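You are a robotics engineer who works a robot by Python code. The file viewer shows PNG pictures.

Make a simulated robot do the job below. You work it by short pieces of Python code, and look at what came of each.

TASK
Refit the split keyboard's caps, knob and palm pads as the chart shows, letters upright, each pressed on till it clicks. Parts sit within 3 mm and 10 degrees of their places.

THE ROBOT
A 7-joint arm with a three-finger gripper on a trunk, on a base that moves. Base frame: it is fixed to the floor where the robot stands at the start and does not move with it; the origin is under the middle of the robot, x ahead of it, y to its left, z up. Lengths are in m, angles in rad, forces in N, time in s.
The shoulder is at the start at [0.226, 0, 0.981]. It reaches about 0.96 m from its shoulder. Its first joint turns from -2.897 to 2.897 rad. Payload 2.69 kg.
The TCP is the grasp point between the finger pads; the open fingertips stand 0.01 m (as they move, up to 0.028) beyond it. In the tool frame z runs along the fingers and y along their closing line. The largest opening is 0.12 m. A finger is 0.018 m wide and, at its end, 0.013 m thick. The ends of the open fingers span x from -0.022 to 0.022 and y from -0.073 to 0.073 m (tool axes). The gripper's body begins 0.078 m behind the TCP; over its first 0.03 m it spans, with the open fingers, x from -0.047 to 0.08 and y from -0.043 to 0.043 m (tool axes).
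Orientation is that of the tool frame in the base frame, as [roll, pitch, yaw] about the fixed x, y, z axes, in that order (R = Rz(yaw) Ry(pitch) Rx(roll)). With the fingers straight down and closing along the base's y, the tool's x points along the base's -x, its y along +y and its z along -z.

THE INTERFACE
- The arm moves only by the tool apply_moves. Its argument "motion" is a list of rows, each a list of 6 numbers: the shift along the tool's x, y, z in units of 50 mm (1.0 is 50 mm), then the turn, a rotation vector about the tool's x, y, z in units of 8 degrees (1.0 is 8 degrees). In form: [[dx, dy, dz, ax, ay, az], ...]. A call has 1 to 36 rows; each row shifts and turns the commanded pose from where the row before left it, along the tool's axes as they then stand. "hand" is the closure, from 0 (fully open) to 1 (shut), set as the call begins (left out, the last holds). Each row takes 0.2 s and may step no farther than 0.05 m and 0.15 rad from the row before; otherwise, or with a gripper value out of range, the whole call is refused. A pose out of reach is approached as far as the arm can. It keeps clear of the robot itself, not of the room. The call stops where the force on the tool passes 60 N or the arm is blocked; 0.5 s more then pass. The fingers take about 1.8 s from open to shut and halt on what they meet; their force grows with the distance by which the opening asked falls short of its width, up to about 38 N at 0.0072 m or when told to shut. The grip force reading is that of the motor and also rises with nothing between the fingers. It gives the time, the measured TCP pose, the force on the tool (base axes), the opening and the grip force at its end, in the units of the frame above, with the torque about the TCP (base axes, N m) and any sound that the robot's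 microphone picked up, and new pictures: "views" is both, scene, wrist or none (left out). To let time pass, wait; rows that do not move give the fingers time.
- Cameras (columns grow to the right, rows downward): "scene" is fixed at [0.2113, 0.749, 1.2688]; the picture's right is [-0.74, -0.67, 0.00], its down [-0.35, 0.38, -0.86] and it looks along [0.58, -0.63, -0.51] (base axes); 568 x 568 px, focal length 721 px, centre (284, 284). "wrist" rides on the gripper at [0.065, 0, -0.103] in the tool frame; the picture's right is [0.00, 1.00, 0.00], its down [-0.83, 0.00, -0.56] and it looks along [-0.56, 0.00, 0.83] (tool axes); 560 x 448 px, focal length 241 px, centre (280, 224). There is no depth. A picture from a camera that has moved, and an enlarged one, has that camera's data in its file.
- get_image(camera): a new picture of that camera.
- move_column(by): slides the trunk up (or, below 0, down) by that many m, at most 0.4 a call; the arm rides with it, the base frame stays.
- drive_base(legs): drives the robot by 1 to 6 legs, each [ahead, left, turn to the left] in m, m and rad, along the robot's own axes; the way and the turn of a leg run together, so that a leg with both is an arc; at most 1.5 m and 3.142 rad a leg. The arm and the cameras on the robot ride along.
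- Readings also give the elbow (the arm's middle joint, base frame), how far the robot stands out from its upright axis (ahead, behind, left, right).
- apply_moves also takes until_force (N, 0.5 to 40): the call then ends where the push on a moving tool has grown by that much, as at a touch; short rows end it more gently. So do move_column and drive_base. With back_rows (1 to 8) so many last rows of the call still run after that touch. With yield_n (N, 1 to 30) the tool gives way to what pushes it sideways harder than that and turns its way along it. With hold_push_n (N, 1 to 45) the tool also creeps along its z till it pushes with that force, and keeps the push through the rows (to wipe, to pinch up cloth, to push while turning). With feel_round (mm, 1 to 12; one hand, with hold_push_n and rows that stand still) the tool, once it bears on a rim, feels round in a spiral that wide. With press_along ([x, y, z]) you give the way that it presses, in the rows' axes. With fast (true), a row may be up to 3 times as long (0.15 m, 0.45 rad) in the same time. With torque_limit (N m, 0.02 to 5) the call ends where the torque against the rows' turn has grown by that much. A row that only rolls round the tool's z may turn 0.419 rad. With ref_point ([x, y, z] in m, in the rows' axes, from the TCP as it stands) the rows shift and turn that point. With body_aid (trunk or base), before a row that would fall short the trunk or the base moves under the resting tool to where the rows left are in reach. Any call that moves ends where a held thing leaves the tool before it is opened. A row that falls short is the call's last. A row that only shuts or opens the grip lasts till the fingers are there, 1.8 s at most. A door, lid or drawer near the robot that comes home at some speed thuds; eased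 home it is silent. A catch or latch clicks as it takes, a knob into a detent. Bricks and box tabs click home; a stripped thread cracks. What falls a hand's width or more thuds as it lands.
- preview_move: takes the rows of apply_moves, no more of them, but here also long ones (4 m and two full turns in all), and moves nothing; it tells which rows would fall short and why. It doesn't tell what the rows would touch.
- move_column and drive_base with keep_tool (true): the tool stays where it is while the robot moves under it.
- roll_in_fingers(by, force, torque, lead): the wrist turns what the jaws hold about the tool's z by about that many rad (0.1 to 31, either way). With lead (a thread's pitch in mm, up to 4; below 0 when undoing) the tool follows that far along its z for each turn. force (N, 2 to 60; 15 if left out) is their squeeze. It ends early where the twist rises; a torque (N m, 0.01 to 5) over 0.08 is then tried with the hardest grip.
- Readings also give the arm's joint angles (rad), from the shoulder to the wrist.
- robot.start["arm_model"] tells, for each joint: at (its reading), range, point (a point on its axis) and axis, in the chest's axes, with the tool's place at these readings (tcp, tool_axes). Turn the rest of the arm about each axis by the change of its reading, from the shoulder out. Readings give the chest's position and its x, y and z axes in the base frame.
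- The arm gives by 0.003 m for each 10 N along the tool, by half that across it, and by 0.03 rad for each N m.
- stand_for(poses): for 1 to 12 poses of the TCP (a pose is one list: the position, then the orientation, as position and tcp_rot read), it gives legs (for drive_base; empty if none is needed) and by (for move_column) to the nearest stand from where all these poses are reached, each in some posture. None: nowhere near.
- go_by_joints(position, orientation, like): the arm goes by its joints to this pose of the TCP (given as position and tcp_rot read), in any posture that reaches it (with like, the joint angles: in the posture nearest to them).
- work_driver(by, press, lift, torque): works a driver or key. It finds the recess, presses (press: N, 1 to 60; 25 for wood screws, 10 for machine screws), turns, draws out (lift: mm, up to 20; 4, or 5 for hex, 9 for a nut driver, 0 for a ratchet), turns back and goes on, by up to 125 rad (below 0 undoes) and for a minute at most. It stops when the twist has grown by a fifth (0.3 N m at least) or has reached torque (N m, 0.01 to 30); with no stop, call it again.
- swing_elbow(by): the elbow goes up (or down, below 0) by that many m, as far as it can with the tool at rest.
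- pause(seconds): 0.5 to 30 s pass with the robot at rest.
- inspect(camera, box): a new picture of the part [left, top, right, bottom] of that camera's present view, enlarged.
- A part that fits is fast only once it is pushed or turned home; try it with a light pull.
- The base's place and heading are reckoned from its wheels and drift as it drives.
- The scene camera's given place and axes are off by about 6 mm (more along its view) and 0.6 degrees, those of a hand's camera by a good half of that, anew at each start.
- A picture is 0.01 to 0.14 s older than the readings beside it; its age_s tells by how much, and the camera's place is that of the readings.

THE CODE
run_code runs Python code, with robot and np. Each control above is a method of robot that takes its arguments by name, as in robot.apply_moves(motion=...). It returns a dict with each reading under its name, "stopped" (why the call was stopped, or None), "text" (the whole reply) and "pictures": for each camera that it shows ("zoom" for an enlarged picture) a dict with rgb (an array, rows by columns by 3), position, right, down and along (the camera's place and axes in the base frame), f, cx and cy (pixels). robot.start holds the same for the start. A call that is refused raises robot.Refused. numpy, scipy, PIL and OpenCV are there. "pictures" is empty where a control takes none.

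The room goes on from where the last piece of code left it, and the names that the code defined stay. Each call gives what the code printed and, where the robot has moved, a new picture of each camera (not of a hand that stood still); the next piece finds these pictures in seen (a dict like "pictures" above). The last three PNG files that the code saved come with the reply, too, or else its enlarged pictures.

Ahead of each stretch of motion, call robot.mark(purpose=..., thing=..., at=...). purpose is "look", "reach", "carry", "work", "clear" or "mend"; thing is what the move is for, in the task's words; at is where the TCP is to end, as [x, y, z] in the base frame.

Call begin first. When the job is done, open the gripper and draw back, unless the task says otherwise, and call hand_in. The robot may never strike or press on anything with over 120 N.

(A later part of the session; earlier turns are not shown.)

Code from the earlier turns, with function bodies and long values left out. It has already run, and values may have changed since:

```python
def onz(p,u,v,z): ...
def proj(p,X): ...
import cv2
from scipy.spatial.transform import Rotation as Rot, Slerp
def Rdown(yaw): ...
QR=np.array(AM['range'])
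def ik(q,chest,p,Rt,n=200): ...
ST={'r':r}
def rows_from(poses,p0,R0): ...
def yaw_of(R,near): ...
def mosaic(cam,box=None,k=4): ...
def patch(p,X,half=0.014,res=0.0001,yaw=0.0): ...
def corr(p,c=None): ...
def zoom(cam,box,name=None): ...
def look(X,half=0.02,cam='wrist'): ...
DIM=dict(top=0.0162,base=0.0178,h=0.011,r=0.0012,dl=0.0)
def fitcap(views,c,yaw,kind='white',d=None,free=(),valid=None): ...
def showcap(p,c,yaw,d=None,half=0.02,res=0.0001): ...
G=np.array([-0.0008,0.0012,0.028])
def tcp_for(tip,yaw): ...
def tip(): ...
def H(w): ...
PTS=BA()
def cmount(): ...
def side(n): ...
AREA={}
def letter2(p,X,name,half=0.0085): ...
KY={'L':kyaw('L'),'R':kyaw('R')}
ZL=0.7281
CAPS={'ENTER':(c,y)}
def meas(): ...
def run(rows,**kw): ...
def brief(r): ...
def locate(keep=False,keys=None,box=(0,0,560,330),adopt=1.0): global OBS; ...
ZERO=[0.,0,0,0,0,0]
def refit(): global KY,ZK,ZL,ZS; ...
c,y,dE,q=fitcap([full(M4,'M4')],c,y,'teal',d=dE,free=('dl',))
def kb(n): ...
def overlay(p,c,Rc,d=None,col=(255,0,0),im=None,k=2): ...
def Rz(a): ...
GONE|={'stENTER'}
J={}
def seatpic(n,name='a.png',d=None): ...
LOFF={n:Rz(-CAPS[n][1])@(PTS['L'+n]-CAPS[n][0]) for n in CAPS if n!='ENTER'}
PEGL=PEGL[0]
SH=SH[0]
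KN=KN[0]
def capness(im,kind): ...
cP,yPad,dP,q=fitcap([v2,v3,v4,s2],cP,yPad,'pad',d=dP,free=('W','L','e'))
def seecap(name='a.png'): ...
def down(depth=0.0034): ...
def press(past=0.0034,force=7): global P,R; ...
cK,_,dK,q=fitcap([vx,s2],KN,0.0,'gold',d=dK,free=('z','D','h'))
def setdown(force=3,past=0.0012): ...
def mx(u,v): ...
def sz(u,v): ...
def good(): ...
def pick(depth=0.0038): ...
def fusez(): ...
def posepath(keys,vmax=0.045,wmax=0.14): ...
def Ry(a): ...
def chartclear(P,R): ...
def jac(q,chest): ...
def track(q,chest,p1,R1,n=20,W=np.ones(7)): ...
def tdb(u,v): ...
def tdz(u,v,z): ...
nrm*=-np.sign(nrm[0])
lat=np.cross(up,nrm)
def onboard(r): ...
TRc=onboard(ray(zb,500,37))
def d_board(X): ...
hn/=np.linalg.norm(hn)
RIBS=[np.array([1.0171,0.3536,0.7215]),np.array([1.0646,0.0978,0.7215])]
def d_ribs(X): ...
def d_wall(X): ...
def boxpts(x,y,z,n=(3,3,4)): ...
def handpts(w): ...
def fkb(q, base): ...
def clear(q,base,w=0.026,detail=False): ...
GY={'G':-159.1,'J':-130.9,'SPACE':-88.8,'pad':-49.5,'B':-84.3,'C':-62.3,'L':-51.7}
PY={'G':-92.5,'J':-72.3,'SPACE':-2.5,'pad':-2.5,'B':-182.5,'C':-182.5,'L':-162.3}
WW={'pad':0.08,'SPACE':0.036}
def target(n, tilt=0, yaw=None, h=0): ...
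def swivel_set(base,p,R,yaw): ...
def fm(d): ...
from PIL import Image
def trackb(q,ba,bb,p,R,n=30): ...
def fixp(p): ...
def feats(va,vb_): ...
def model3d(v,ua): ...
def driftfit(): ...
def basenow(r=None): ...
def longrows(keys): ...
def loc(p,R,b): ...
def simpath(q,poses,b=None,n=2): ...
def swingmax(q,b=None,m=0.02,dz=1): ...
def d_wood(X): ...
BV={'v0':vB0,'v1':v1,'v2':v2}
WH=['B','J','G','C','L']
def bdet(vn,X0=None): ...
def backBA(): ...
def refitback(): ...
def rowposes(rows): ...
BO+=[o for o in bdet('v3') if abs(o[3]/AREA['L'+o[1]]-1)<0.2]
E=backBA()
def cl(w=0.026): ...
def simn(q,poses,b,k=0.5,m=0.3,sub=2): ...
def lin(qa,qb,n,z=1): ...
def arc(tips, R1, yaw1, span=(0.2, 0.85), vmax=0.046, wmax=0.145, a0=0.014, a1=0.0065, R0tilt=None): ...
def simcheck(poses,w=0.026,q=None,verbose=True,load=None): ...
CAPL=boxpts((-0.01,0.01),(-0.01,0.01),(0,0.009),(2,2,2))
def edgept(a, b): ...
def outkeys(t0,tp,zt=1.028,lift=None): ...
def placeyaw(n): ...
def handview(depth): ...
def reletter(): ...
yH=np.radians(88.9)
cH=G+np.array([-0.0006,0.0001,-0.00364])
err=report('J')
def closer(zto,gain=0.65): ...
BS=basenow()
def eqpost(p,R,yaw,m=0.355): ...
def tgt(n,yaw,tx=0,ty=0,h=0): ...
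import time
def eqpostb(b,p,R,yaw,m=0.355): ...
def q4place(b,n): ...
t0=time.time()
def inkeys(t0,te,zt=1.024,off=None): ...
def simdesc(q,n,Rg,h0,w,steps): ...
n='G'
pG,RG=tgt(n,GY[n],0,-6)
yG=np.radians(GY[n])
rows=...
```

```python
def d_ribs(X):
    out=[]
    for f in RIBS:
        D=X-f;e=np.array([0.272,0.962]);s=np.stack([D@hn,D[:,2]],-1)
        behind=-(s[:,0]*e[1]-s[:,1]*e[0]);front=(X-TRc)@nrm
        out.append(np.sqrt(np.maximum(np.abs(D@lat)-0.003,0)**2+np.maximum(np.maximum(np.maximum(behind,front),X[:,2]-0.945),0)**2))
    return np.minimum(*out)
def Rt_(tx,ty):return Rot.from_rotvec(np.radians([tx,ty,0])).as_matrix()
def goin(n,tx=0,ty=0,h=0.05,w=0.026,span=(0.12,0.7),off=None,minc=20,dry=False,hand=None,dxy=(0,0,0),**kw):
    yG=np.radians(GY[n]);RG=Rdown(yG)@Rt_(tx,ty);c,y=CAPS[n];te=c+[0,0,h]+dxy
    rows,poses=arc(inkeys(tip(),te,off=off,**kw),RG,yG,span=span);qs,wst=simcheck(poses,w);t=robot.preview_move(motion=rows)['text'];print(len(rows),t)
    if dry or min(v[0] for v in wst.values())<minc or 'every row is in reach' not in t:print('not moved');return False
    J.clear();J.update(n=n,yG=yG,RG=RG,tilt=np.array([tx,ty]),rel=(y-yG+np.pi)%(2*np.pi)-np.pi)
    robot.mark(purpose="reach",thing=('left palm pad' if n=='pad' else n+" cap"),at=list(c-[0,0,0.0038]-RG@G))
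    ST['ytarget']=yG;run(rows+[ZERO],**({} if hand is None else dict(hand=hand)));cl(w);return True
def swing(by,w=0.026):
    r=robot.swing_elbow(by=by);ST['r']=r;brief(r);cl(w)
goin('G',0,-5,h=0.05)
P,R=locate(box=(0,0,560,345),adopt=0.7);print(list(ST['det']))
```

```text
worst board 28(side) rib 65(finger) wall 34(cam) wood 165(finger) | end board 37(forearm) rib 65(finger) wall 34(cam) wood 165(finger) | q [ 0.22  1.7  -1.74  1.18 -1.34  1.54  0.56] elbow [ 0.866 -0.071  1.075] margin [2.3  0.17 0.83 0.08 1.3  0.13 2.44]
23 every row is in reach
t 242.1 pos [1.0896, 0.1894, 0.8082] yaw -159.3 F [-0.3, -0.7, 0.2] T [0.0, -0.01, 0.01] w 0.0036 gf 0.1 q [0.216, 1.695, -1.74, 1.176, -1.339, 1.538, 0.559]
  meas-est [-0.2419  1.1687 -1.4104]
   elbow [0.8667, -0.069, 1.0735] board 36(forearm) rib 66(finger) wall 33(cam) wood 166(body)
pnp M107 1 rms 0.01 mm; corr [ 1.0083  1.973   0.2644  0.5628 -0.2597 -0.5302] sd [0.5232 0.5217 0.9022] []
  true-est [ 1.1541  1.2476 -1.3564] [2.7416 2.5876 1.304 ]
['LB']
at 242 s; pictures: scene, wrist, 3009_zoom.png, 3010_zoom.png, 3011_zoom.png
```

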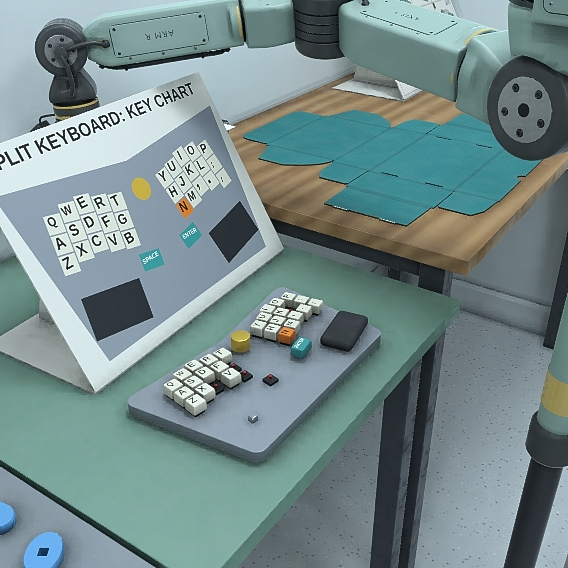

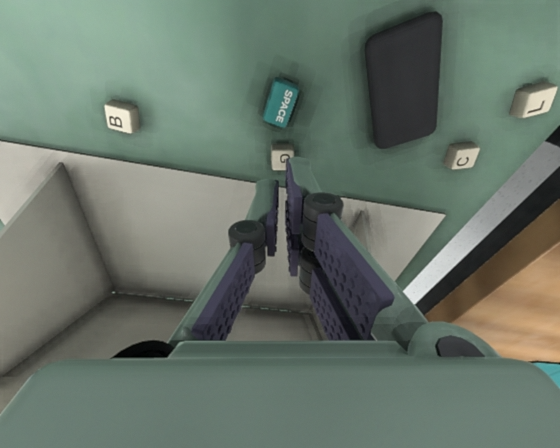

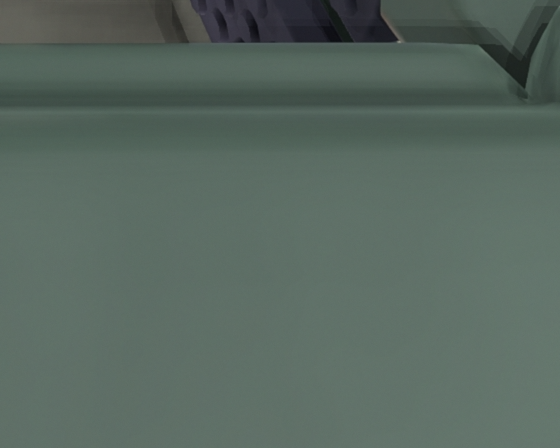

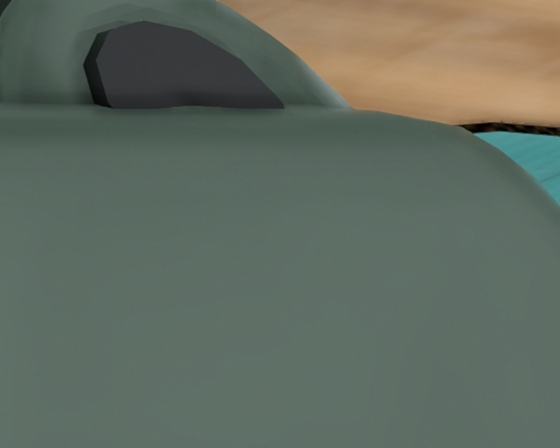

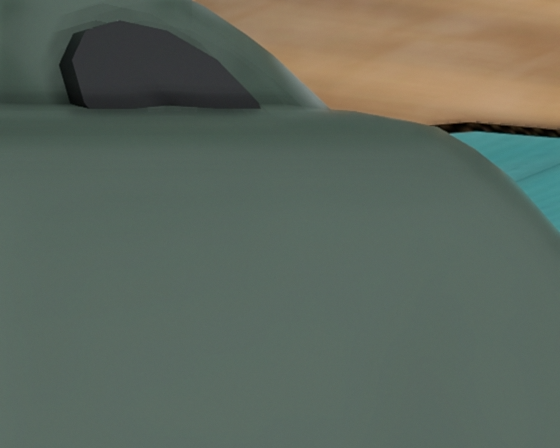

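```python
swing(0.105)
v=mosaic('wrist',[0,0,560,345]);q=corr(v);ims=[]
for n in ('B','G','C','L'):
    AREA.pop('tmp',None);uv=letter2(q,PTS['L'+n],'tmp');a=AREA.pop('tmp',None);print(n,a,AREA['L'+n],None if uv is None else (onz(q,*uv,ZL)-PTS['L'+n])*1000)
    ims.append(patch(q,PTS['L'+n],0.014)[0])
Image.fromarray(np.hstack(ims)).save('a.png')
```

```text
t 243.7 pos [1.09, 0.1894, 0.8085] yaw -159.3 F [0.1, 0.4, -0.4] T [-0.01, 0.0, -0.01] w 0.0036 gf 0.0 q [-0.007, 2.061, -2.461, 1.175, -0.637, 1.189, 0.325]
   elbow [0.8408, -0.0035, 1.18] board 46(side) rib 65(finger) wall 32(cam) wood 165(body)
B 3685 3482 [-1.1054 -1.0241  0.    ]
G None 2184 None
C 2489 1886 [-0.9954 -1.6219  0.    ]
L 1849 1500 [-0.8081 -1.7798  0.    ]
at 244 s; pictures: scene, wrist, a.png
```

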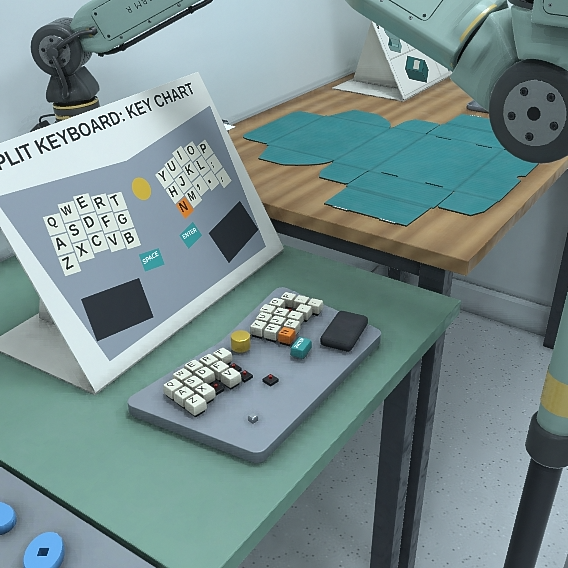

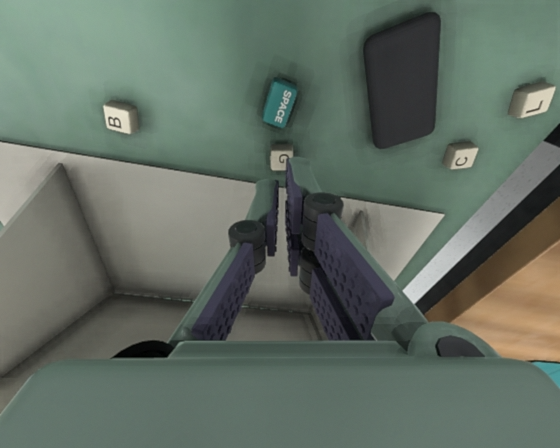

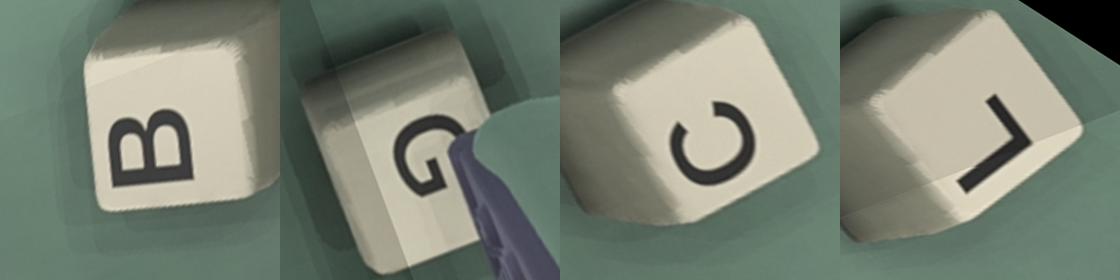

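```python
AREA.update(LB=3600,LC=2330,LL=1760,LG=2700)
def addback(vn,v=None):
    global BO,E
    BV[vn]=v or mosaic('wrist',[0,0,560,345]);BO+=[o for o in bdet(vn) if abs(o[3]/AREA['L'+o[1]]-1)<0.15];old={n:PTS['L'+n].copy() for n in WH};E=backBA()
    for n in WH:CAPS[n]=(CAPS[n][0]+PTS['L'+n]-old[n],CAPS[n][1])
    print({n:((PTS['L'+n]-old[n])*1000).round(2)[:2] for n in WH})
addback('v4',v)
P,R=locate(box=(0,0,560,345),adopt=0.7);print(list(ST['det']))
def descend(h=0.009,w=0.026,minc=8,hand=True,**kw):
    c=CAPS[J['n']][0];rows,poses=arc([c+[0,0,h]],J['RG'],J['yG'],span=(0,1),a0=0.012,a1=0.005);qs,wst=simcheck(poses,w)
    if min(v[0] for v in wst.values())<minc:print('not moved');return False
    if hand:kw['hand']=H(w)
    run(rows+[ZERO],**kw);cl(w);return True
descend(0.008) and seecap()
qs,wst=simcheck([(J['c']-[0,0,0.0038]-J['RG']@G,J['RG'])]*3)
```

```text
rms 0.16959097386312297 {'v0': array([-0.4, -0.6,  0.1, -1.5,  0.7, -1.3]), 'v1': array([-0.5,  0. , -0.4,  0.7,  1.7,  0.8]), 'v2': array([-0.1, -0.9,  0.6, -2. ,  0. ,  0. ]), 'v3': array([ 0.3,  0.7, -0.1, -0.2, -0.7, -0.1]), 'v4': array([ 0.8,  0.7, -0.3,  1.1,  0.3, -0.3])}
{'B': array([-0.24, -0.34]), 'J': array([-0.23, -0.35]), 'G': array([-0.23, -0.38]), 'C': array([-0.23, -0.46]), 'L': array([-0.18, -0.51])}
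pnp M108 3 rms 0.016 mm; corr [ 0.7499  0.7673 -0.3254  0.533   0.2589 -0.0557] sd [0.1542 0.2375 0.0979] []
  true-est [ 1.672   0.4938 -0.7347] [-1.4247  3.1452  1.0029]
['LB', 'LC', 'LL']
worst board 24(forearm) rib 58(finger) wall 32(cam) wood 158(finger) | end board 24(forearm) rib 58(finger) wall 34(cam) wood 158(finger) | q [ 0.11  1.88 -2.18  1.19 -0.97  1.24  0.47] elbow [ 0.861 -0.038  1.126] margin [2.75 0.13 0.17 1.14 1.9  0.76 2.54]
t 245.0 pos [1.0889, 0.1873, 0.7668] yaw -159.3 F [0.3, -0.6, -0.4] T [-0.03, 0.0, 0.01] w 0.0255 gf 0.1 q [0.066, 1.927, -2.299, 1.178, -0.852, 1.194, 0.415]
  meas-est [-0.3383  0.1741 -0.905 ]
   elbow [0.8549, -0.0263, 1.1378] board 28(forearm) rib 59(finger) wall 34(cam) wood 159(finger)
pnp M109 3 rms 0.074 mm; corr [ 0.4685  0.4564  1.0731 -0.3874 -0.495  -1.0905] sd [0.0929 0.1131 0.0699] []
  true-est [ 0.8869 -0.5365 -0.1368] [-0.5806  3.0589  0.9687]
cap moved [-0.1094 -0.1552  0.    ] 0.3 (120, 0.96) free z 1.28 | rel to tips [ 0.0034 -0.6911  7.9024] dyaw 0.29 ['LB', 'LG', 'LC']
worst board 15(forearm) rib 52(forearm) wall 34(cam) wood 158(finger) | end board 15(forearm) rib 52(forearm) wall 34(cam) wood 158(finger) | q [ 0.11  1.86 -2.2   1.18 -0.97  1.22  0.46] elbow [ 0.861 -0.035  1.121] margin [2.76 0.26 0.29 1.14 1.89 0.78 2.54]
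at 245 s; pictures: scene, wrist, a.png
```

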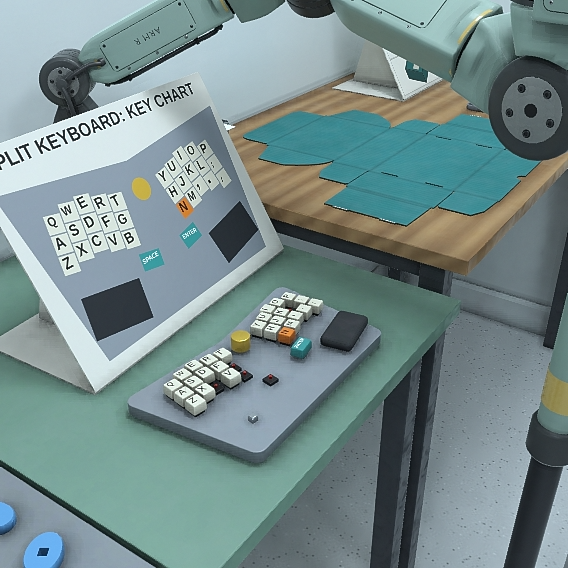

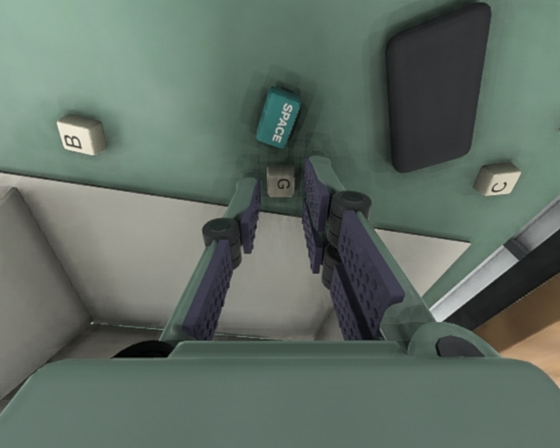

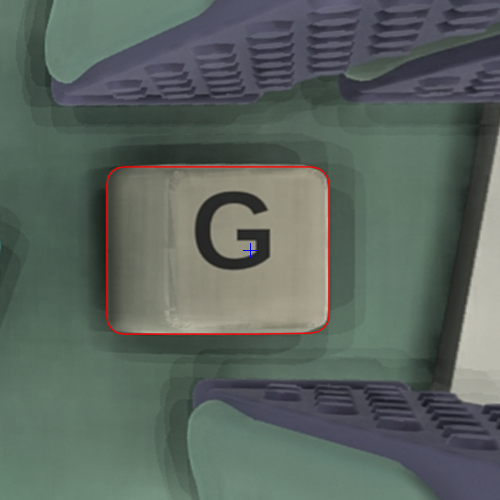

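```python
CAPS['G']=(J['c'],CAPS['G'][1])
def fusez():
    c,y=CAPS[J['n']];zs=[];P_,R_=meas()
    for _ in range(3):
        v=corr(look(c));c2,y2,_,q=fitcap([v],c,y);c3,_,_,_=fitcap([v],c2,y2,free=('z',));zs.append((R_.T@(c3-P_)-G)[2])
    a=np.mean(zs);t=(R_@G)[2];b=P_[2]-0.00045+t-ZL;d=ST['r']['position'][2]-0.0001+t-ZL
    print('tip over cap top: size',np.array(zs)*1000,'camera %.2f tcp %.2f pnp %.2f'%(b*1000,d*1000,J['off'][2]*1000),list(ST['det']))
    return (a/0.5**2+b/0.8**2+d/0.7**2+J['off'][2]/0.3**2)/(1/0.5**2+1/0.8**2+1/0.7**2+1/0.3**2)
print(fusez())
down(0.0035);cl();print(good(),fusez())
```

```text
tip over cap top: size [6.6382 6.5829 6.5375] camera 6.35 tcp 7.71 pnp 7.90 ['LB', 'LG', 'LC']
0.007470024368493019
t 245.7 pos [1.0868, 0.1881, 0.7558] yaw -159.3 F [0.2, 0.1, 0.1] T [0.01, -0.03, -0.04] w 0.0255 gf 0.1 q [0.091, 1.89, -2.248, 1.187, -0.92, 1.201, 0.447]
  meas-est [-2.6669  0.1052  0.277 ]
pnp M110 3 rms 0.079 mm; corr [ 1.2846  1.3587 -0.2424 -1.1848 -0.7222 -0.08  ] sd [0.076  0.1049 0.0667] []
  true-est [-1.1727 -0.8183  0.419 ] [ 0.1951 -1.6084 -0.0531]
cap moved [ 0.1326 -0.1865  0.    ] 0.9 (120, 0.95) free z 0.92 | rel to tips [ 1.4359 -0.14   -3.2102] dyaw 0.81 ['LB', 'LG', 'LC']
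   elbow [0.8585, -0.0321, 1.1255] board 18(forearm) rib 56(finger) wall 36(cam) wood 158(finger)
tip over cap top: size [-4.0753 -4.1262 -4.2462] camera -3.28 tcp -3.30 pnp -3.21 ['LB', 'LG', 'LC']
True -0.003425922901786928
at 246 s; pictures: scene, wrist, a.png
```

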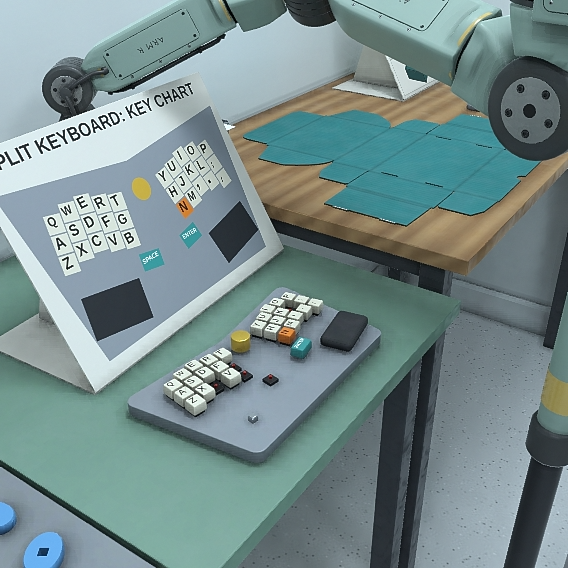

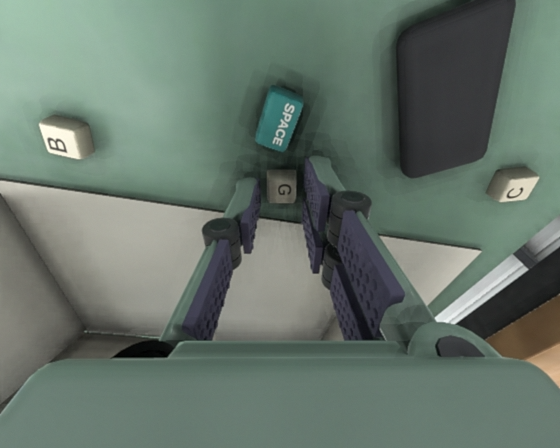

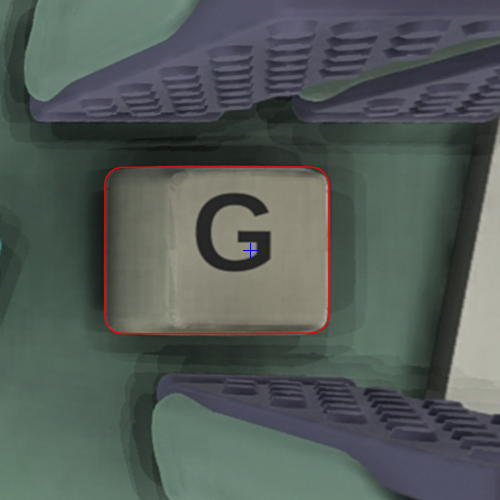

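```python
def handview(Fl,depth=0.0038,half=47):
    t_,R_=cmount();u=proj(dict(position=t_,right=R_[:,0],down=R_[:,1],along=R_[:,2],f=241.3,cx=280,cy=224),G-[0,0,depth])
    v=zoom('wrist',[u[0]-half,u[1]-half*0.85,u[0]+half,u[1]+half*0.75]);v['position']=Fl@t_;v['right'],v['down'],v['along']=(Fl@R_).T;return v
def grip(kind='white',d=None,w=0.009,wr=(0.0162,0.0185),dep=None):
    global cH,yH
    dep=-J['off'][2] if dep is None else dep;n=J['n'];R0=ST['pose'][1];Fl=Rz(-yaw_of(R0,ST['yaw']))@R0
    r=run([ZERO],hand=H(w));GONE.add('L'+n);cl()
    v=handview(Fl,dep);c0=Fl@(G+[J['off'][0],0,-dep]);c,y,dd,q=fitcap([v],c0,J['rel'],kind,d=d)
    Image.fromarray(showcap(v,c,y,dd,0.02,0.00007)).save('a.png')
    cH=Fl.T@c;yH=y;J.update(Fl=Fl,dep=dep,ref=(v,c,y),RH=Fl.T@Rz(y),d=d or DIM)
    print('in hand',(cH-G)*1000,'yaw',round(np.degrees(y),2),q)
    return wr[0]<r['grip_width']<wr[1]
def resettle(half=0.0062):
    # how the held cap moved in the fingers since the grip, from its lettering
    global cH,yH
    v0_,c,y=J['ref'];v=handview(J['Fl'],J['dep']);X=c+Rz(y)@(LOFF.get(J['n'],np.zeros(3))*0.6);res=0.00005
    g=[cv2.GaussianBlur(patch(k,X,half,res,y)[0][...,0].astype(np.float32),(0,0),1.5) for k in (v0_,v)]
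    cc,W=cv2.findTransformECC(g[0],g[1],np.eye(2,3,dtype=np.float32),cv2.MOTION_EUCLIDEAN,(3,200,1e-6),None,15)
    cc,W=cv2.findTransformECC(g[0],g[1],W,cv2.MOTION_EUCLIDEAN,(3,200,1e-6),None,1)
    o=Rz(-y)@(c-X);u=np.array([(half-o[1])/res-0.5,(half-o[0])/res-0.5,1]);du=W@u-u[:2]
    dc=Rz(y)@np.array([-du[1]*res,-du[0]*res,0]);dy=-np.arctan2(W[1,0],W[0,0])
    print('settled in the fingers by',J['Fl'].T@dc*1000,'mm',round(np.degrees(dy),2),'deg; match',round(cc,3))
    if cc>0.9:cH=J['Fl'].T@(c+dc);yH=y+dy;J['RH']=J['Fl'].T@Rz(yH)
    Image.fromarray(showcap(v,J['Fl']@cH,yH,J['d'],0.02,0.00007)).save('a.png')
def report(n):
    cW=P+R@cH;Rc=R@J['RH'];e=cW-Rc[:,2]*DIM['h']-PTS['st'+n];e[:2]=(cW-Rc[:,2]*0.009-PTS['st'+n])[:2]
    print('bottom-stem mm',e*1000,'above home %.2f'%((cW[2]-ZK)*1000),'cap tilt',np.degrees(Rc[:2,2]).round(1),'yaw err %.2f'%((np.degrees(np.arctan2(Rc[1,0],Rc[0,0])-KY[side(n)])+180)%360-180),list(ST['det']));return e
def check(keep=False,pic=True):
    global P,R,err
    n=J['n'];P,R=locate(keys=kb,keep=keep,box=(0,0,560,345));err=report(n)
    if pic:
        zs=corr(look(PTS['st'+n]+[0,0,0.008],0.022,'scene'));Image.fromarray(overlay(zs,P+R@cH,R@J['RH'],J['d'],k=1)).save('b.png')
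    return err
run([[0.0011/0.05,0,0.0005/0.05,0,0,0]]);seecap();dz=fusez();cl()
if abs(J['off'][0])<0.0012 and 0.0034<-dz<0.0046:print(grip(dep=-dz))
```

```text
t 246.3 pos [1.0882, 0.1884, 0.754] yaw -159.3 F [-0.9, 0.1, 0.1] T [0.02, 0.0, -0.01] w 0.0255 gf 0.1 q [0.096, 1.878, -2.225, 1.18, -0.941, 1.216, 0.452]
  meas-est [-1.4162  0.9154 -0.9125]
pnp M111 3 rms 0.076 mm; corr [ 1.1445  1.0685 -0.3175 -0.7803 -0.5973  0.1973] sd [0.0744 0.1034 0.065 ] []
  true-est [ 0.0685  0.0921 -0.5793] [0.198  0.52   0.2646]
cap moved [ 0.0725 -0.04    0.    ] 0.2 (120, 1.09) free z 1.16 | rel to tips [-0.3731 -0.0873 -4.3961] dyaw 0.09 ['LB', 'LG', 'LC']
tip over cap top: size [-5.5863 -5.6376 -5.662 ] camera -4.54 tcp -5.10 pnp -4.40 ['LB', 'LG', 'LC']
   elbow [0.8581, -0.0323, 1.1226] board 16(forearm) rib 54(forearm) wall 34(cam) wood 158(finger)
at 246 s; pictures: scene, wrist, a.png
```

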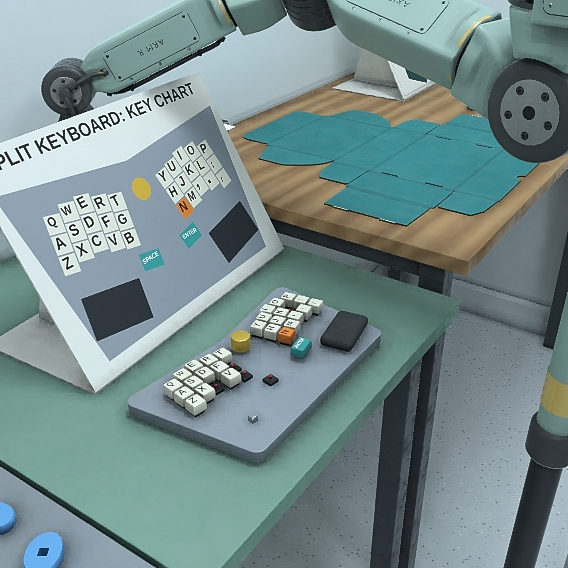

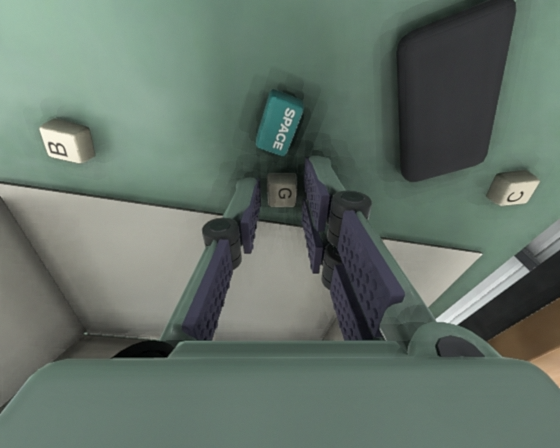

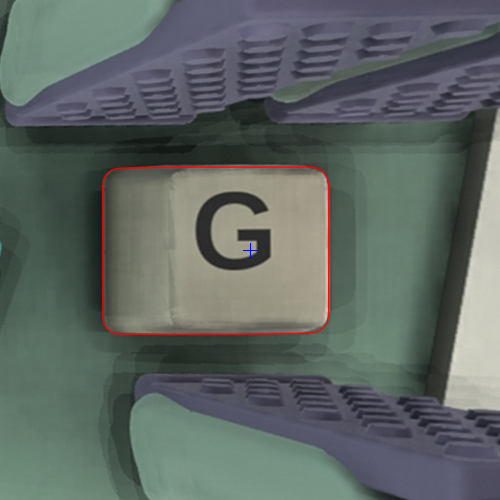

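```python
run([[0,0,-0.0007/0.05,0,0,0]]);seecap();dz=fusez();print(dz)
if abs(J['off'][0])<0.0012 and 0.0034<-dz<0.0047:print(grip(dep=-dz))
```

```text
t 246.9 pos [1.0878, 0.1875, 0.7563] yaw -159.2 F [-0.4, -0.3, 0.1] T [0.01, 0.0, 0.03] w 0.0255 gf 0.1 q [0.108, 1.857, -2.187, 1.178, -0.981, 1.234, 0.466]
  meas-est [-2.0396  1.4264  0.1006]
pnp M112 3 rms 0.073 mm; corr [ 1.4471 -0.4743  0.5364 -0.7572 -0.6065 -0.8847] sd [0.0764 0.1041 0.0661] []
  true-est [-0.376   0.5482  0.3505] [-0.0249 -1.1082  0.6551]
cap moved [ 0.0858 -0.022   0.    ] 0.3 (120, 0.83) free z 0.88 | rel to tips [-0.1334  0.5098 -3.1352] dyaw 0.18 ['LB', 'LG', 'LC']
tip over cap top: size [-3.8832 -3.9849 -3.9738] camera -4.12 tcp -2.80 pnp -3.14 ['LB', 'LG', 'LC']
-0.0033542451029002084
at 247 s; pictures: scene, wrist, a.png
```

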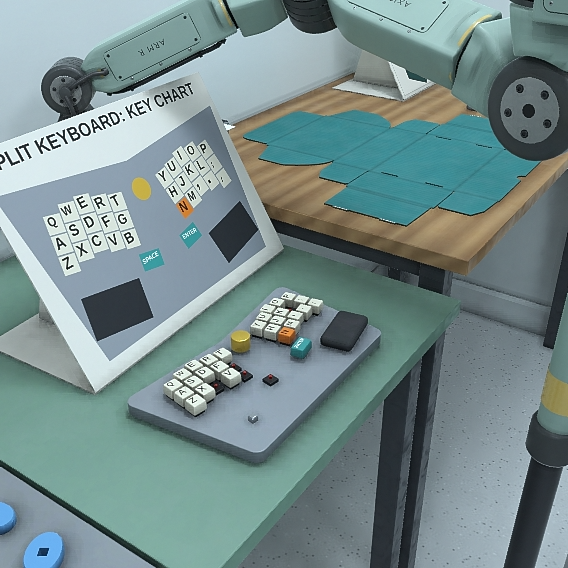

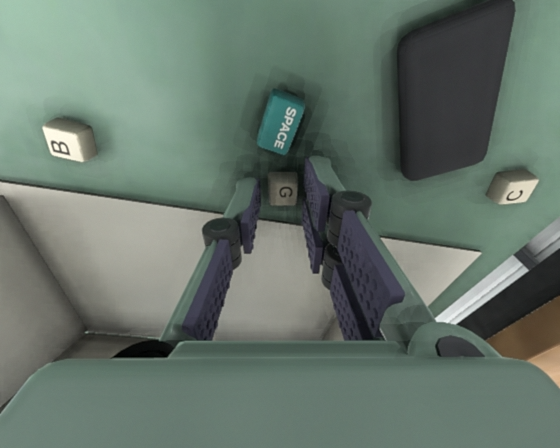

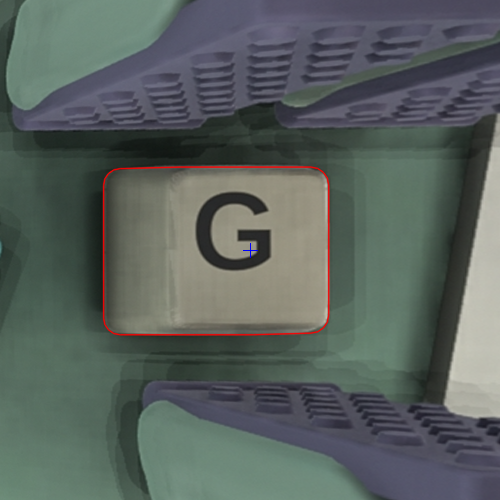

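```python
run([[0,0,0.00045/0.05,0,0,0]]);seecap();dz=fusez();print(dz)
if abs(J['off'][0])<0.0013 and 0.0034<-dz<0.005:print(grip(dep=-dz))
```

```text
t 247.5 pos [1.0884, 0.1891, 0.7544] yaw -159.4 F [-0.4, -0.1, -0.1] T [-0.01, 0.04, 0.0] w 0.0255 gf 0.1 q [0.115, 1.85, -2.166, 1.178, -1.0, 1.246, 0.475]
  meas-est [-0.957   2.2895 -1.2258]
pnp M113 3 rms 0.075 mm; corr [ 0.4021 -0.5379  0.4194 -0.9852 -0.5822  0.7414] sd [0.0747 0.1029 0.0658] []
  true-est [-0.1184  0.9258 -0.7573] [-0.2139  1.0635 -0.6234]
cap moved [ 0.0747 -0.0662  0.    ] 0.3 (120, 0.78) free z 0.92 | rel to tips [-0.4902  1.2023 -4.4524] dyaw 0.22 ['LB', 'LG', 'LC']
tip over cap top: size [-5.368  -5.3725 -5.4155] camera -5.35 tcp -4.70 pnp -4.45 ['LB', 'LG', 'LC']
-0.004753005805901741
t 248.4 pos [1.0883, 0.1891, 0.7546] yaw -159.3 F [-0.3, -0.4, -0.5] T [0.04, -0.04, 0.01] w 0.0176 gf 35.0 q [0.115, 1.85, -2.166, 1.178, -1.0, 1.246, 0.473]
  >> mean force: [-0.07, 0.29, 0.25]
  meas-est [-0.9322  1.7351 -0.5743]
   elbow [0.8625, -0.0364, 1.1151] board 13(forearm) rib 50(forearm) wall 34(cam) wood 159(finger)
in hand [-0.1878  0.1527 -4.7801] yaw 91.06 (120, 0.8)
True
at 248 s; pictures: scene, wrist, a.png
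```

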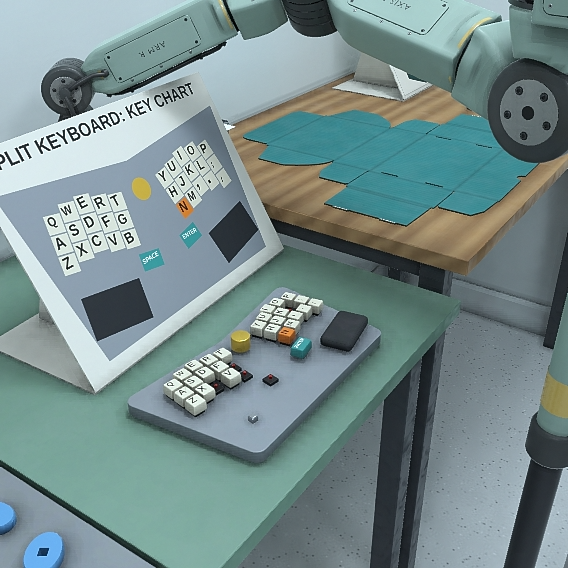

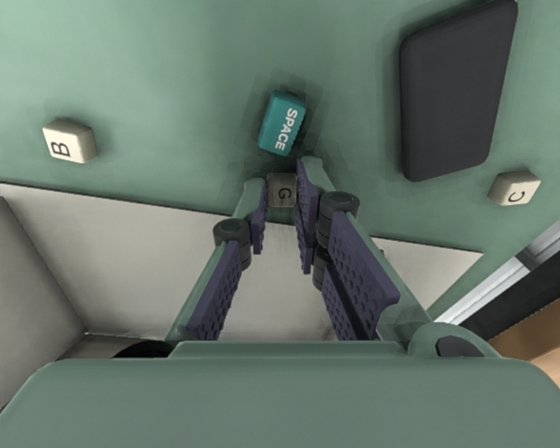

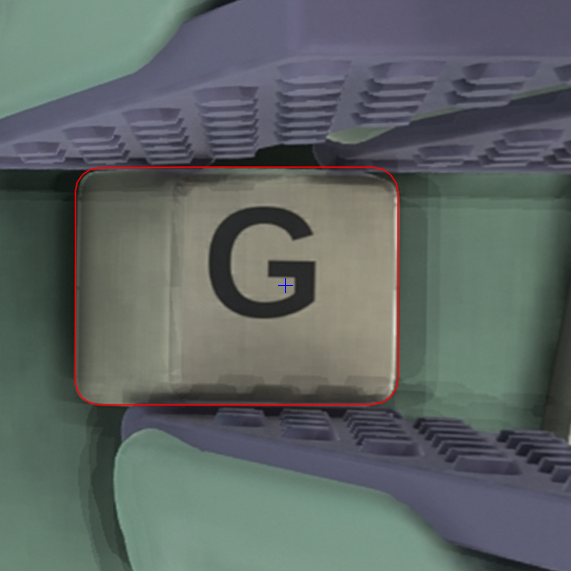

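```python
def goout(tilt=(0,0),h=0.015,span=(0.3,0.85),lift=None,w=0.026,minc=10,zt=1.031,dry=False,X=None,hh=None,load=None,what=None,endz=0.0036):
    n=J['n'];s='L' if n=='pad' else side(n);y=np.degrees(KY[s]-yH);yP=np.radians(y+360*np.round((PY[n]-y)/360));RP=Rdown(yP)@Rt_(*tilt)
    X=PTS['st'+n] if X is None else X;tp=X+[0,0,(hh or DIM['h'])+h]-RP@(cH-G)
    rows,poses=arc(outkeys(tip(),tp,zt=zt,lift=lift),RP,yP,span=span);qs,wst=simcheck(poses,w,load=CAPL if load is None else load);t=robot.preview_move(motion=rows)['text'];print(len(rows),np.degrees(yP),t)
    if dry or min(v[0] for v in wst.values())<minc or wst['load'][0]<25 or 'every row is in reach' not in t:print('not moved');return False
    J['yP']=yP;robot.mark(purpose="carry",thing=what or n+" cap",at=list(tp-[0,0,h+endz]-RP@G))
    ST['ytarget']=yP;run(rows+[ZERO]);return True
if goout((0,-1.8),lift=(0.004,0,0)):
    resettle();check()
```

```text
worst board 18(forearm) rib 55(forearm) wall 30(cam) wood 159(finger) load 34(load) | end board 104(finger) rib 105(finger) wall 318(elbow) wood 230(elbow) | q [ 0.14  1.7  -1.64  2.26 -1.5   1.46  0.59] elbow [ 0.868 -0.043  1.078] margin [2.51 0.05 0.41 0.3  1.37 0.22 2.41]
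22 -93.55146919752212 every row is in reach
t 253.5 pos [0.7186, 0.2771, 0.7936] yaw -93.9 F [-1.2, 0.5, 0.4] T [0.01, -0.07, 0.02] w 0.0176 gf 34.7 q [0.127, 1.784, -1.695, 2.262, -1.463, 1.368, 0.585]
  meas-est [-0.4239  2.2084 -1.7752]
settled in the fingers by [-0.0072  0.0153  0.0006] mm 0.11 deg; match 0.971
pnp M114 16 rms 0.102 mm; corr [-0.9921 -0.037  -1.3331 -0.3572 -1.2504  4.4079] sd [0.0781 0.0356 0.0948] []
  true-est [-0.9531  1.0067 -1.7952] [-0.8531  0.2452 -1.6155]
bottom-stem mm [-0.912   1.4887 13.2239] above home 16.83 cap tilt [-0.2 -3.3] yaw err 0.01 ['LE', 'LQ', 'LR', 'LW', 'stC', 'stL', 'stSPACE', 'K_,', 'K_/', 'K_M', 'K_X', 'K_Z', 'K_A', 'K_F', 'K_S', 'K_D']
at 253 s; pictures: scene, wrist, a.png, b.png
```

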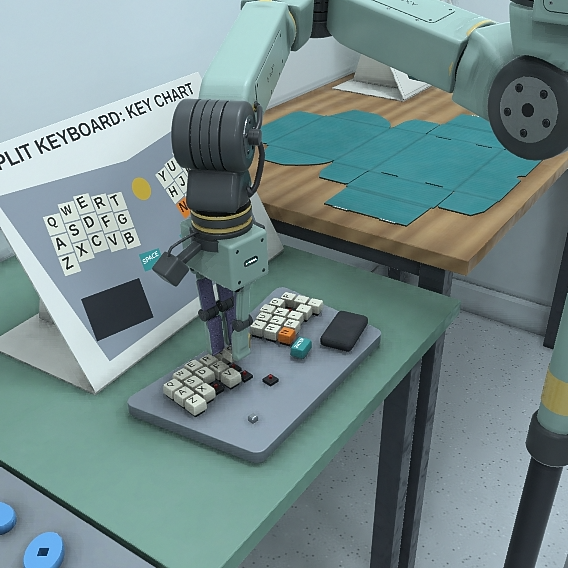

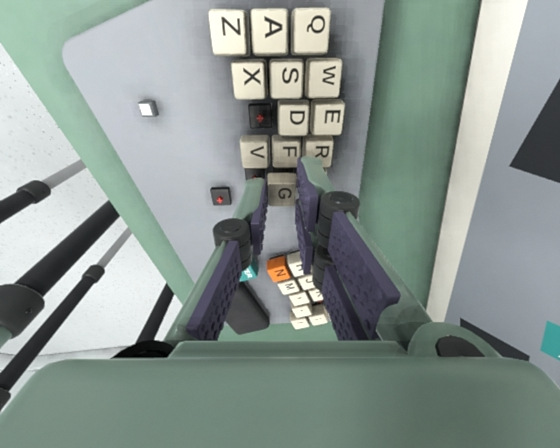

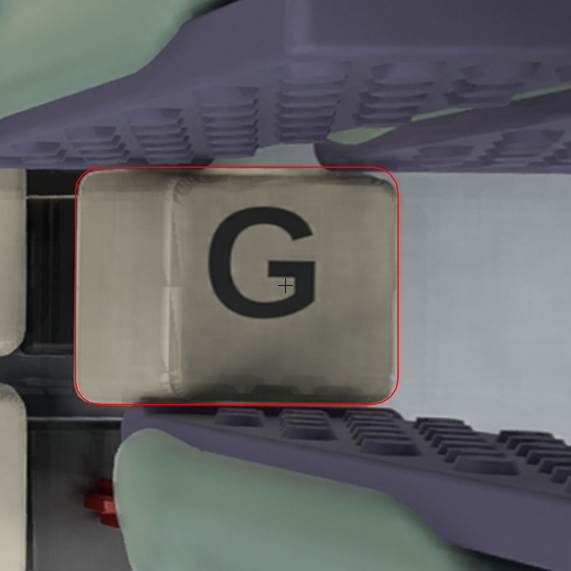

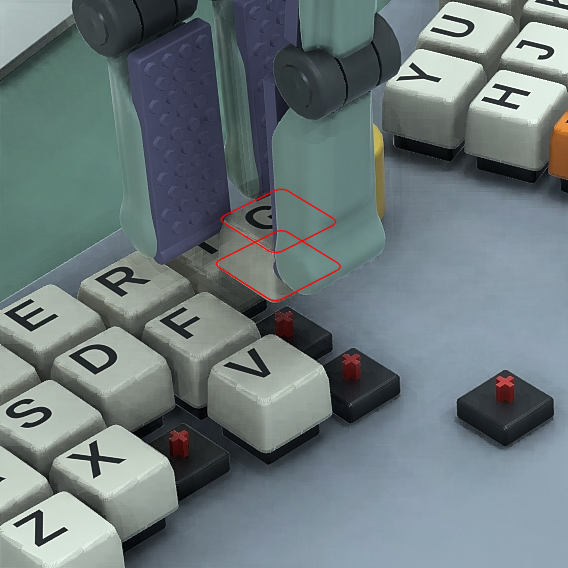

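```python
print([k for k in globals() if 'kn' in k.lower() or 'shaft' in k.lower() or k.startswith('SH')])
p=corr(look(np.array([0.745,0.232,0.755]),0.03,'scene'));g=capness(p['rgb'],'gold')>0.15
sc=robot.get_image(camera='scene')['pictures']['scene'];sc=dict(sc);sc['cam']='scene'
kc=onz(corr(sc),240.5,336,0.757);print('knob top',kc,'in tool',R.T@(kc-(PTS['stG']))*1000)
```

```text
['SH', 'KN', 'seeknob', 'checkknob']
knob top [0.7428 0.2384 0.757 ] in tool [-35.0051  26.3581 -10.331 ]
at 253 s; pictures: 3246_zoom.png
```

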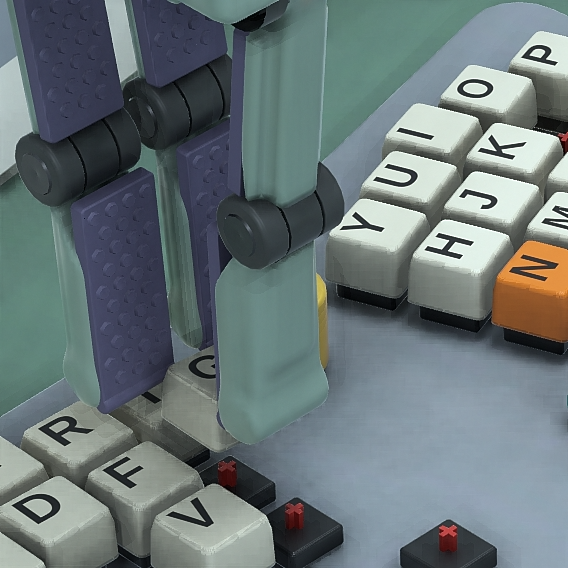

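```python
print(SH,KN)
print(R.T@(np.array(SH)-PTS['stG'])*1000)
```

```text
[0.7438 0.2377 0.7501] [0.672  0.4286 0.7355]
[-35.3843  27.382   -3.4119]
at 253 s; pictures: none, as the robot has not moved
```

```python
print(dK)
print(setdown())
```

```text
{'knob': 1, 'D': np.float64(0.023973925052640926), 'h': np.float64(0.017698343054234667)}
t 255.3 pos [0.7188, 0.2745, 0.7843] yaw -93.8 F [-0.6, 0.0, 0.3] T [0.0, -0.01, -0.02] w 0.0176 gf 34.9 q [0.127, 1.772, -1.723, 2.26, -1.492, 1.353, 0.585]
  >> stopped in row 7: the force on the tool changed by as much as was asked; the commanded pose now lies on the row's line, as far along as the tool got
  meas-est [0. 0. 0.]
pnp M115 14 rms 0.099 mm; corr [-1.4727 -0.91    0.424  -0.4598 -0.6675  2.2362] sd [0.0601 0.0318 0.0884] []
  true-est [-0.0679 -1.1488 -0.2382] [ 0.5021 -1.7982 -0.0677]
bottom-stem mm [ 0.7506 -0.116   1.731 ] above home 5.34 cap tilt [-0.3 -3.3] yaw err 0.01 ['LE', 'LQ', 'LW', 'stC', 'stSPACE', 'K_/', 'K_M', 'K_X', 'K_Z', 'K_A', 'K_F', 'K_S', 'K_D', 'K_J']
True
at 255 s; pictures: scene, wrist, b.png
```

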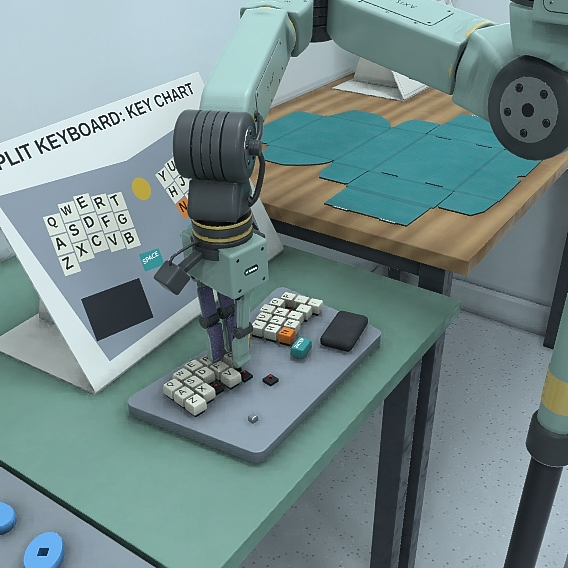

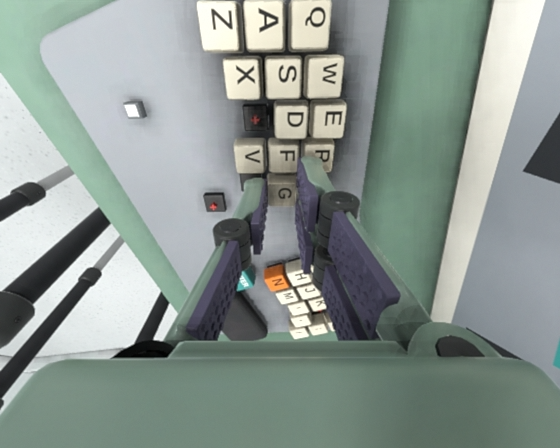

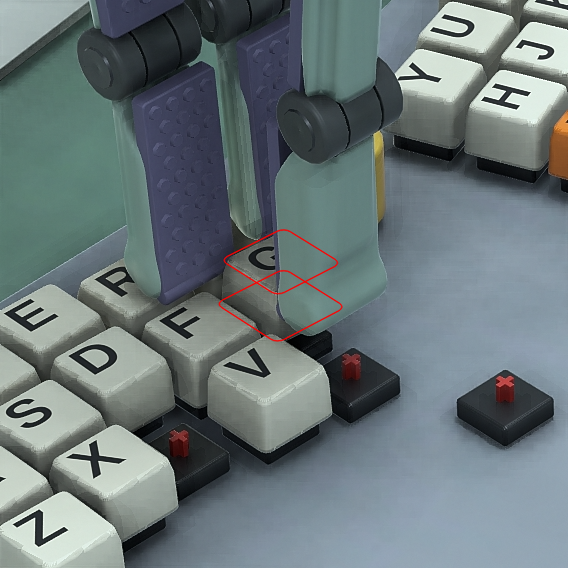

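```python
def letgo(w=0.023):
    global P,R
    t=P+R@G;R1=Rdown(yaw_of(R,ST['yaw']));R1=R1 if np.linalg.norm(R[:2,2])>0.012 else R
    t1=np.r_[t[:2],ZK+0.0045]
    r=run([ZERO]+rows_from([(t1-R1@G,R1)],P,R),hand=H(w));GONE.add('st'+J['n'])
    P,R=locate(keys=kb,box=(0,0,560,345));print('tips over seated tops mm',((P+R@G)[2]-ZK)*1000)
    return seatpic(J['n'])
e=letgo();print(e)
if e is not None and e<0.0008:print(press())
```

```text
t 256.9 pos [0.7199, 0.2751, 0.7879] yaw -93.8 F [-0.4, 0.3, 0.6] T [-0.01, 0.03, -0.01] w 0.0226 gf 0.1 q [0.154, 1.772, -1.71, 2.285, -1.506, 1.337, 0.59]
  meas-est [ 0.3046  0.906  -0.0418]
pnp M116 19 rms 0.179 mm; corr [-1.592   0.9592  0.2195  1.0766  0.0081  2.4537] sd [0.0609 0.0355 0.084 ] [('LR', np.float64(0.65))]
  true-est [-0.7588 -0.1303 -0.4102] [-0.9162 -1.2988  0.0824]
tips over seated tops mm 4.089853519310904
letter off its place (if 1 mm proud) mm [-0.0337 -0.27    0.    ]
0.00027208200897763525
t 258.6 pos [0.7197, 0.2749, 0.7811] yaw -93.9 F [0.3, 0.4, 4.2] T [0.03, -0.08, 0.01] w 0.0037 gf 0.0 q [0.147, 1.765, -1.724, 2.285, -1.522, 1.33, 0.595]
  >> heard: snap
  meas-est [0.0525 1.2616 1.9873]
pnp M117 15 rms 0.099 mm; corr [-0.565   0.0986 -0.4874 -1.0704 -1.0468  3.3959] sd [0.0586 0.0309 0.0827] []
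  true-est [-0.6881  0.2307  1.8413] [ 0.0556 -0.8247 -0.3708]
tips vs seated tops mm -1.558517516985436
True
at 259 s; pictures: scene, wrist, a.png
```

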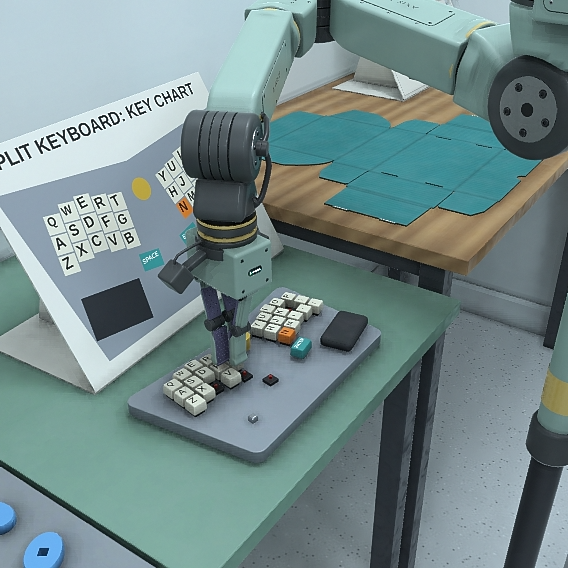

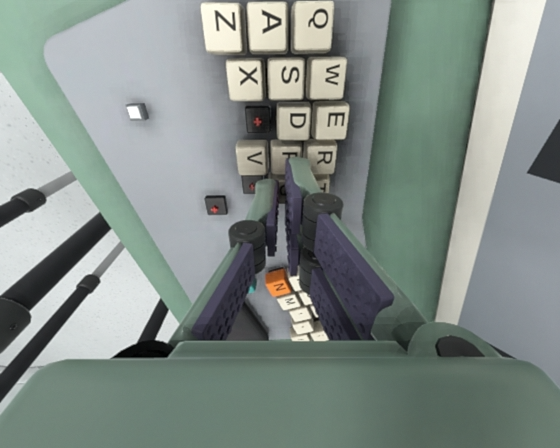

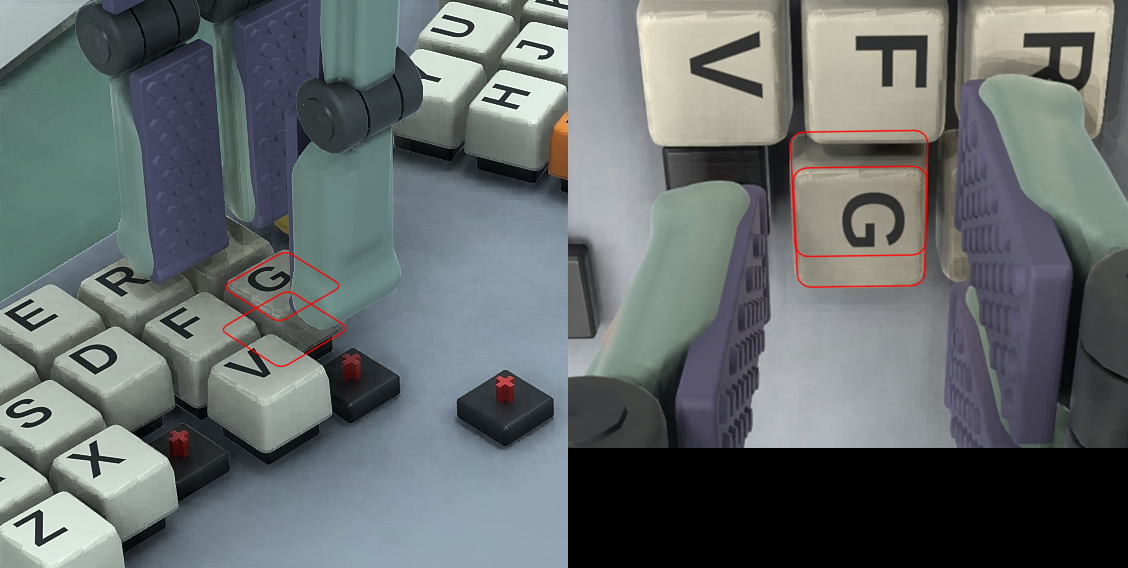

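```python
for n in ('V','B','G','C','F'):print(n,(Rz(-KY['L'])@(PTS['st'+n]-PTS['stSPACE']))*1000)
print('peg',(Rz(-KY['L'])@(PEGL-PTS['stSPACE']))*1000,dE,dP)
for yaw in (-89.6,-269.6,-179.6):
    p,R_=tgt('SPACE',yaw);q=eqpost(p,R_,yaw);print(yaw,q.round(2),fm(clear(q,BS,0.036,True)))
goin('SPACE',h=0.05,w=0.036,dry=True)
```

```text
V [28.444  35.4327  0.    ]
B [26.4628 15.964   0.    ]
G [45.9379 15.9508  0.    ]
C [32.4488 54.857   0.    ]
F [47.9159 35.4083  0.    ]
peg [-33.8524  60.0561  -1.979 ] {'top': 0.0167, 'base': 0.0181, 'h': 0.0117, 'r': 0.0018, 'dl': np.float64(0.009094189066567334)} {'pad': 1, 'W': np.float64(0.042419862605952985), 'L': np.float64(0.07161887894045656), 'h': 0.014, 'r': 0.006, 'e': np.float64(0.005777961120522192)}
-89.6 [ 0.08  1.8  -2.13  1.07 -1.08  1.22 -0.76] board 16(forearm) rib 52(forearm) wall 52(wrist) wood 165(side)
-269.6 [ 0.08  1.8  -2.13  1.07 -1.08  1.22  2.38] board 16(forearm) rib 52(forearm) wall 51(wrist) wood 125(cam)
-179.6 [ 0.08  1.8  -2.13  1.07 -1.08  1.22  0.81] board 16(forearm) rib 52(forearm) wall 9(cam) wood 167(finger)
worst board 30(finger) rib 70(forearm) wall 51(wrist) wood 170(side) | end board 33(forearm) rib 70(forearm) wall 51(wrist) wood 170(side) | q [ 0.17  1.65 -1.68  1.09 -1.46  1.51 -0.69] elbow [ 0.869 -0.055  1.061] margin [2.52 0.22 0.86 0.27 1.35 0.15 2.27]
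21 every row is in reach
not moved
at 259 s; pictures: scene, wrist
```

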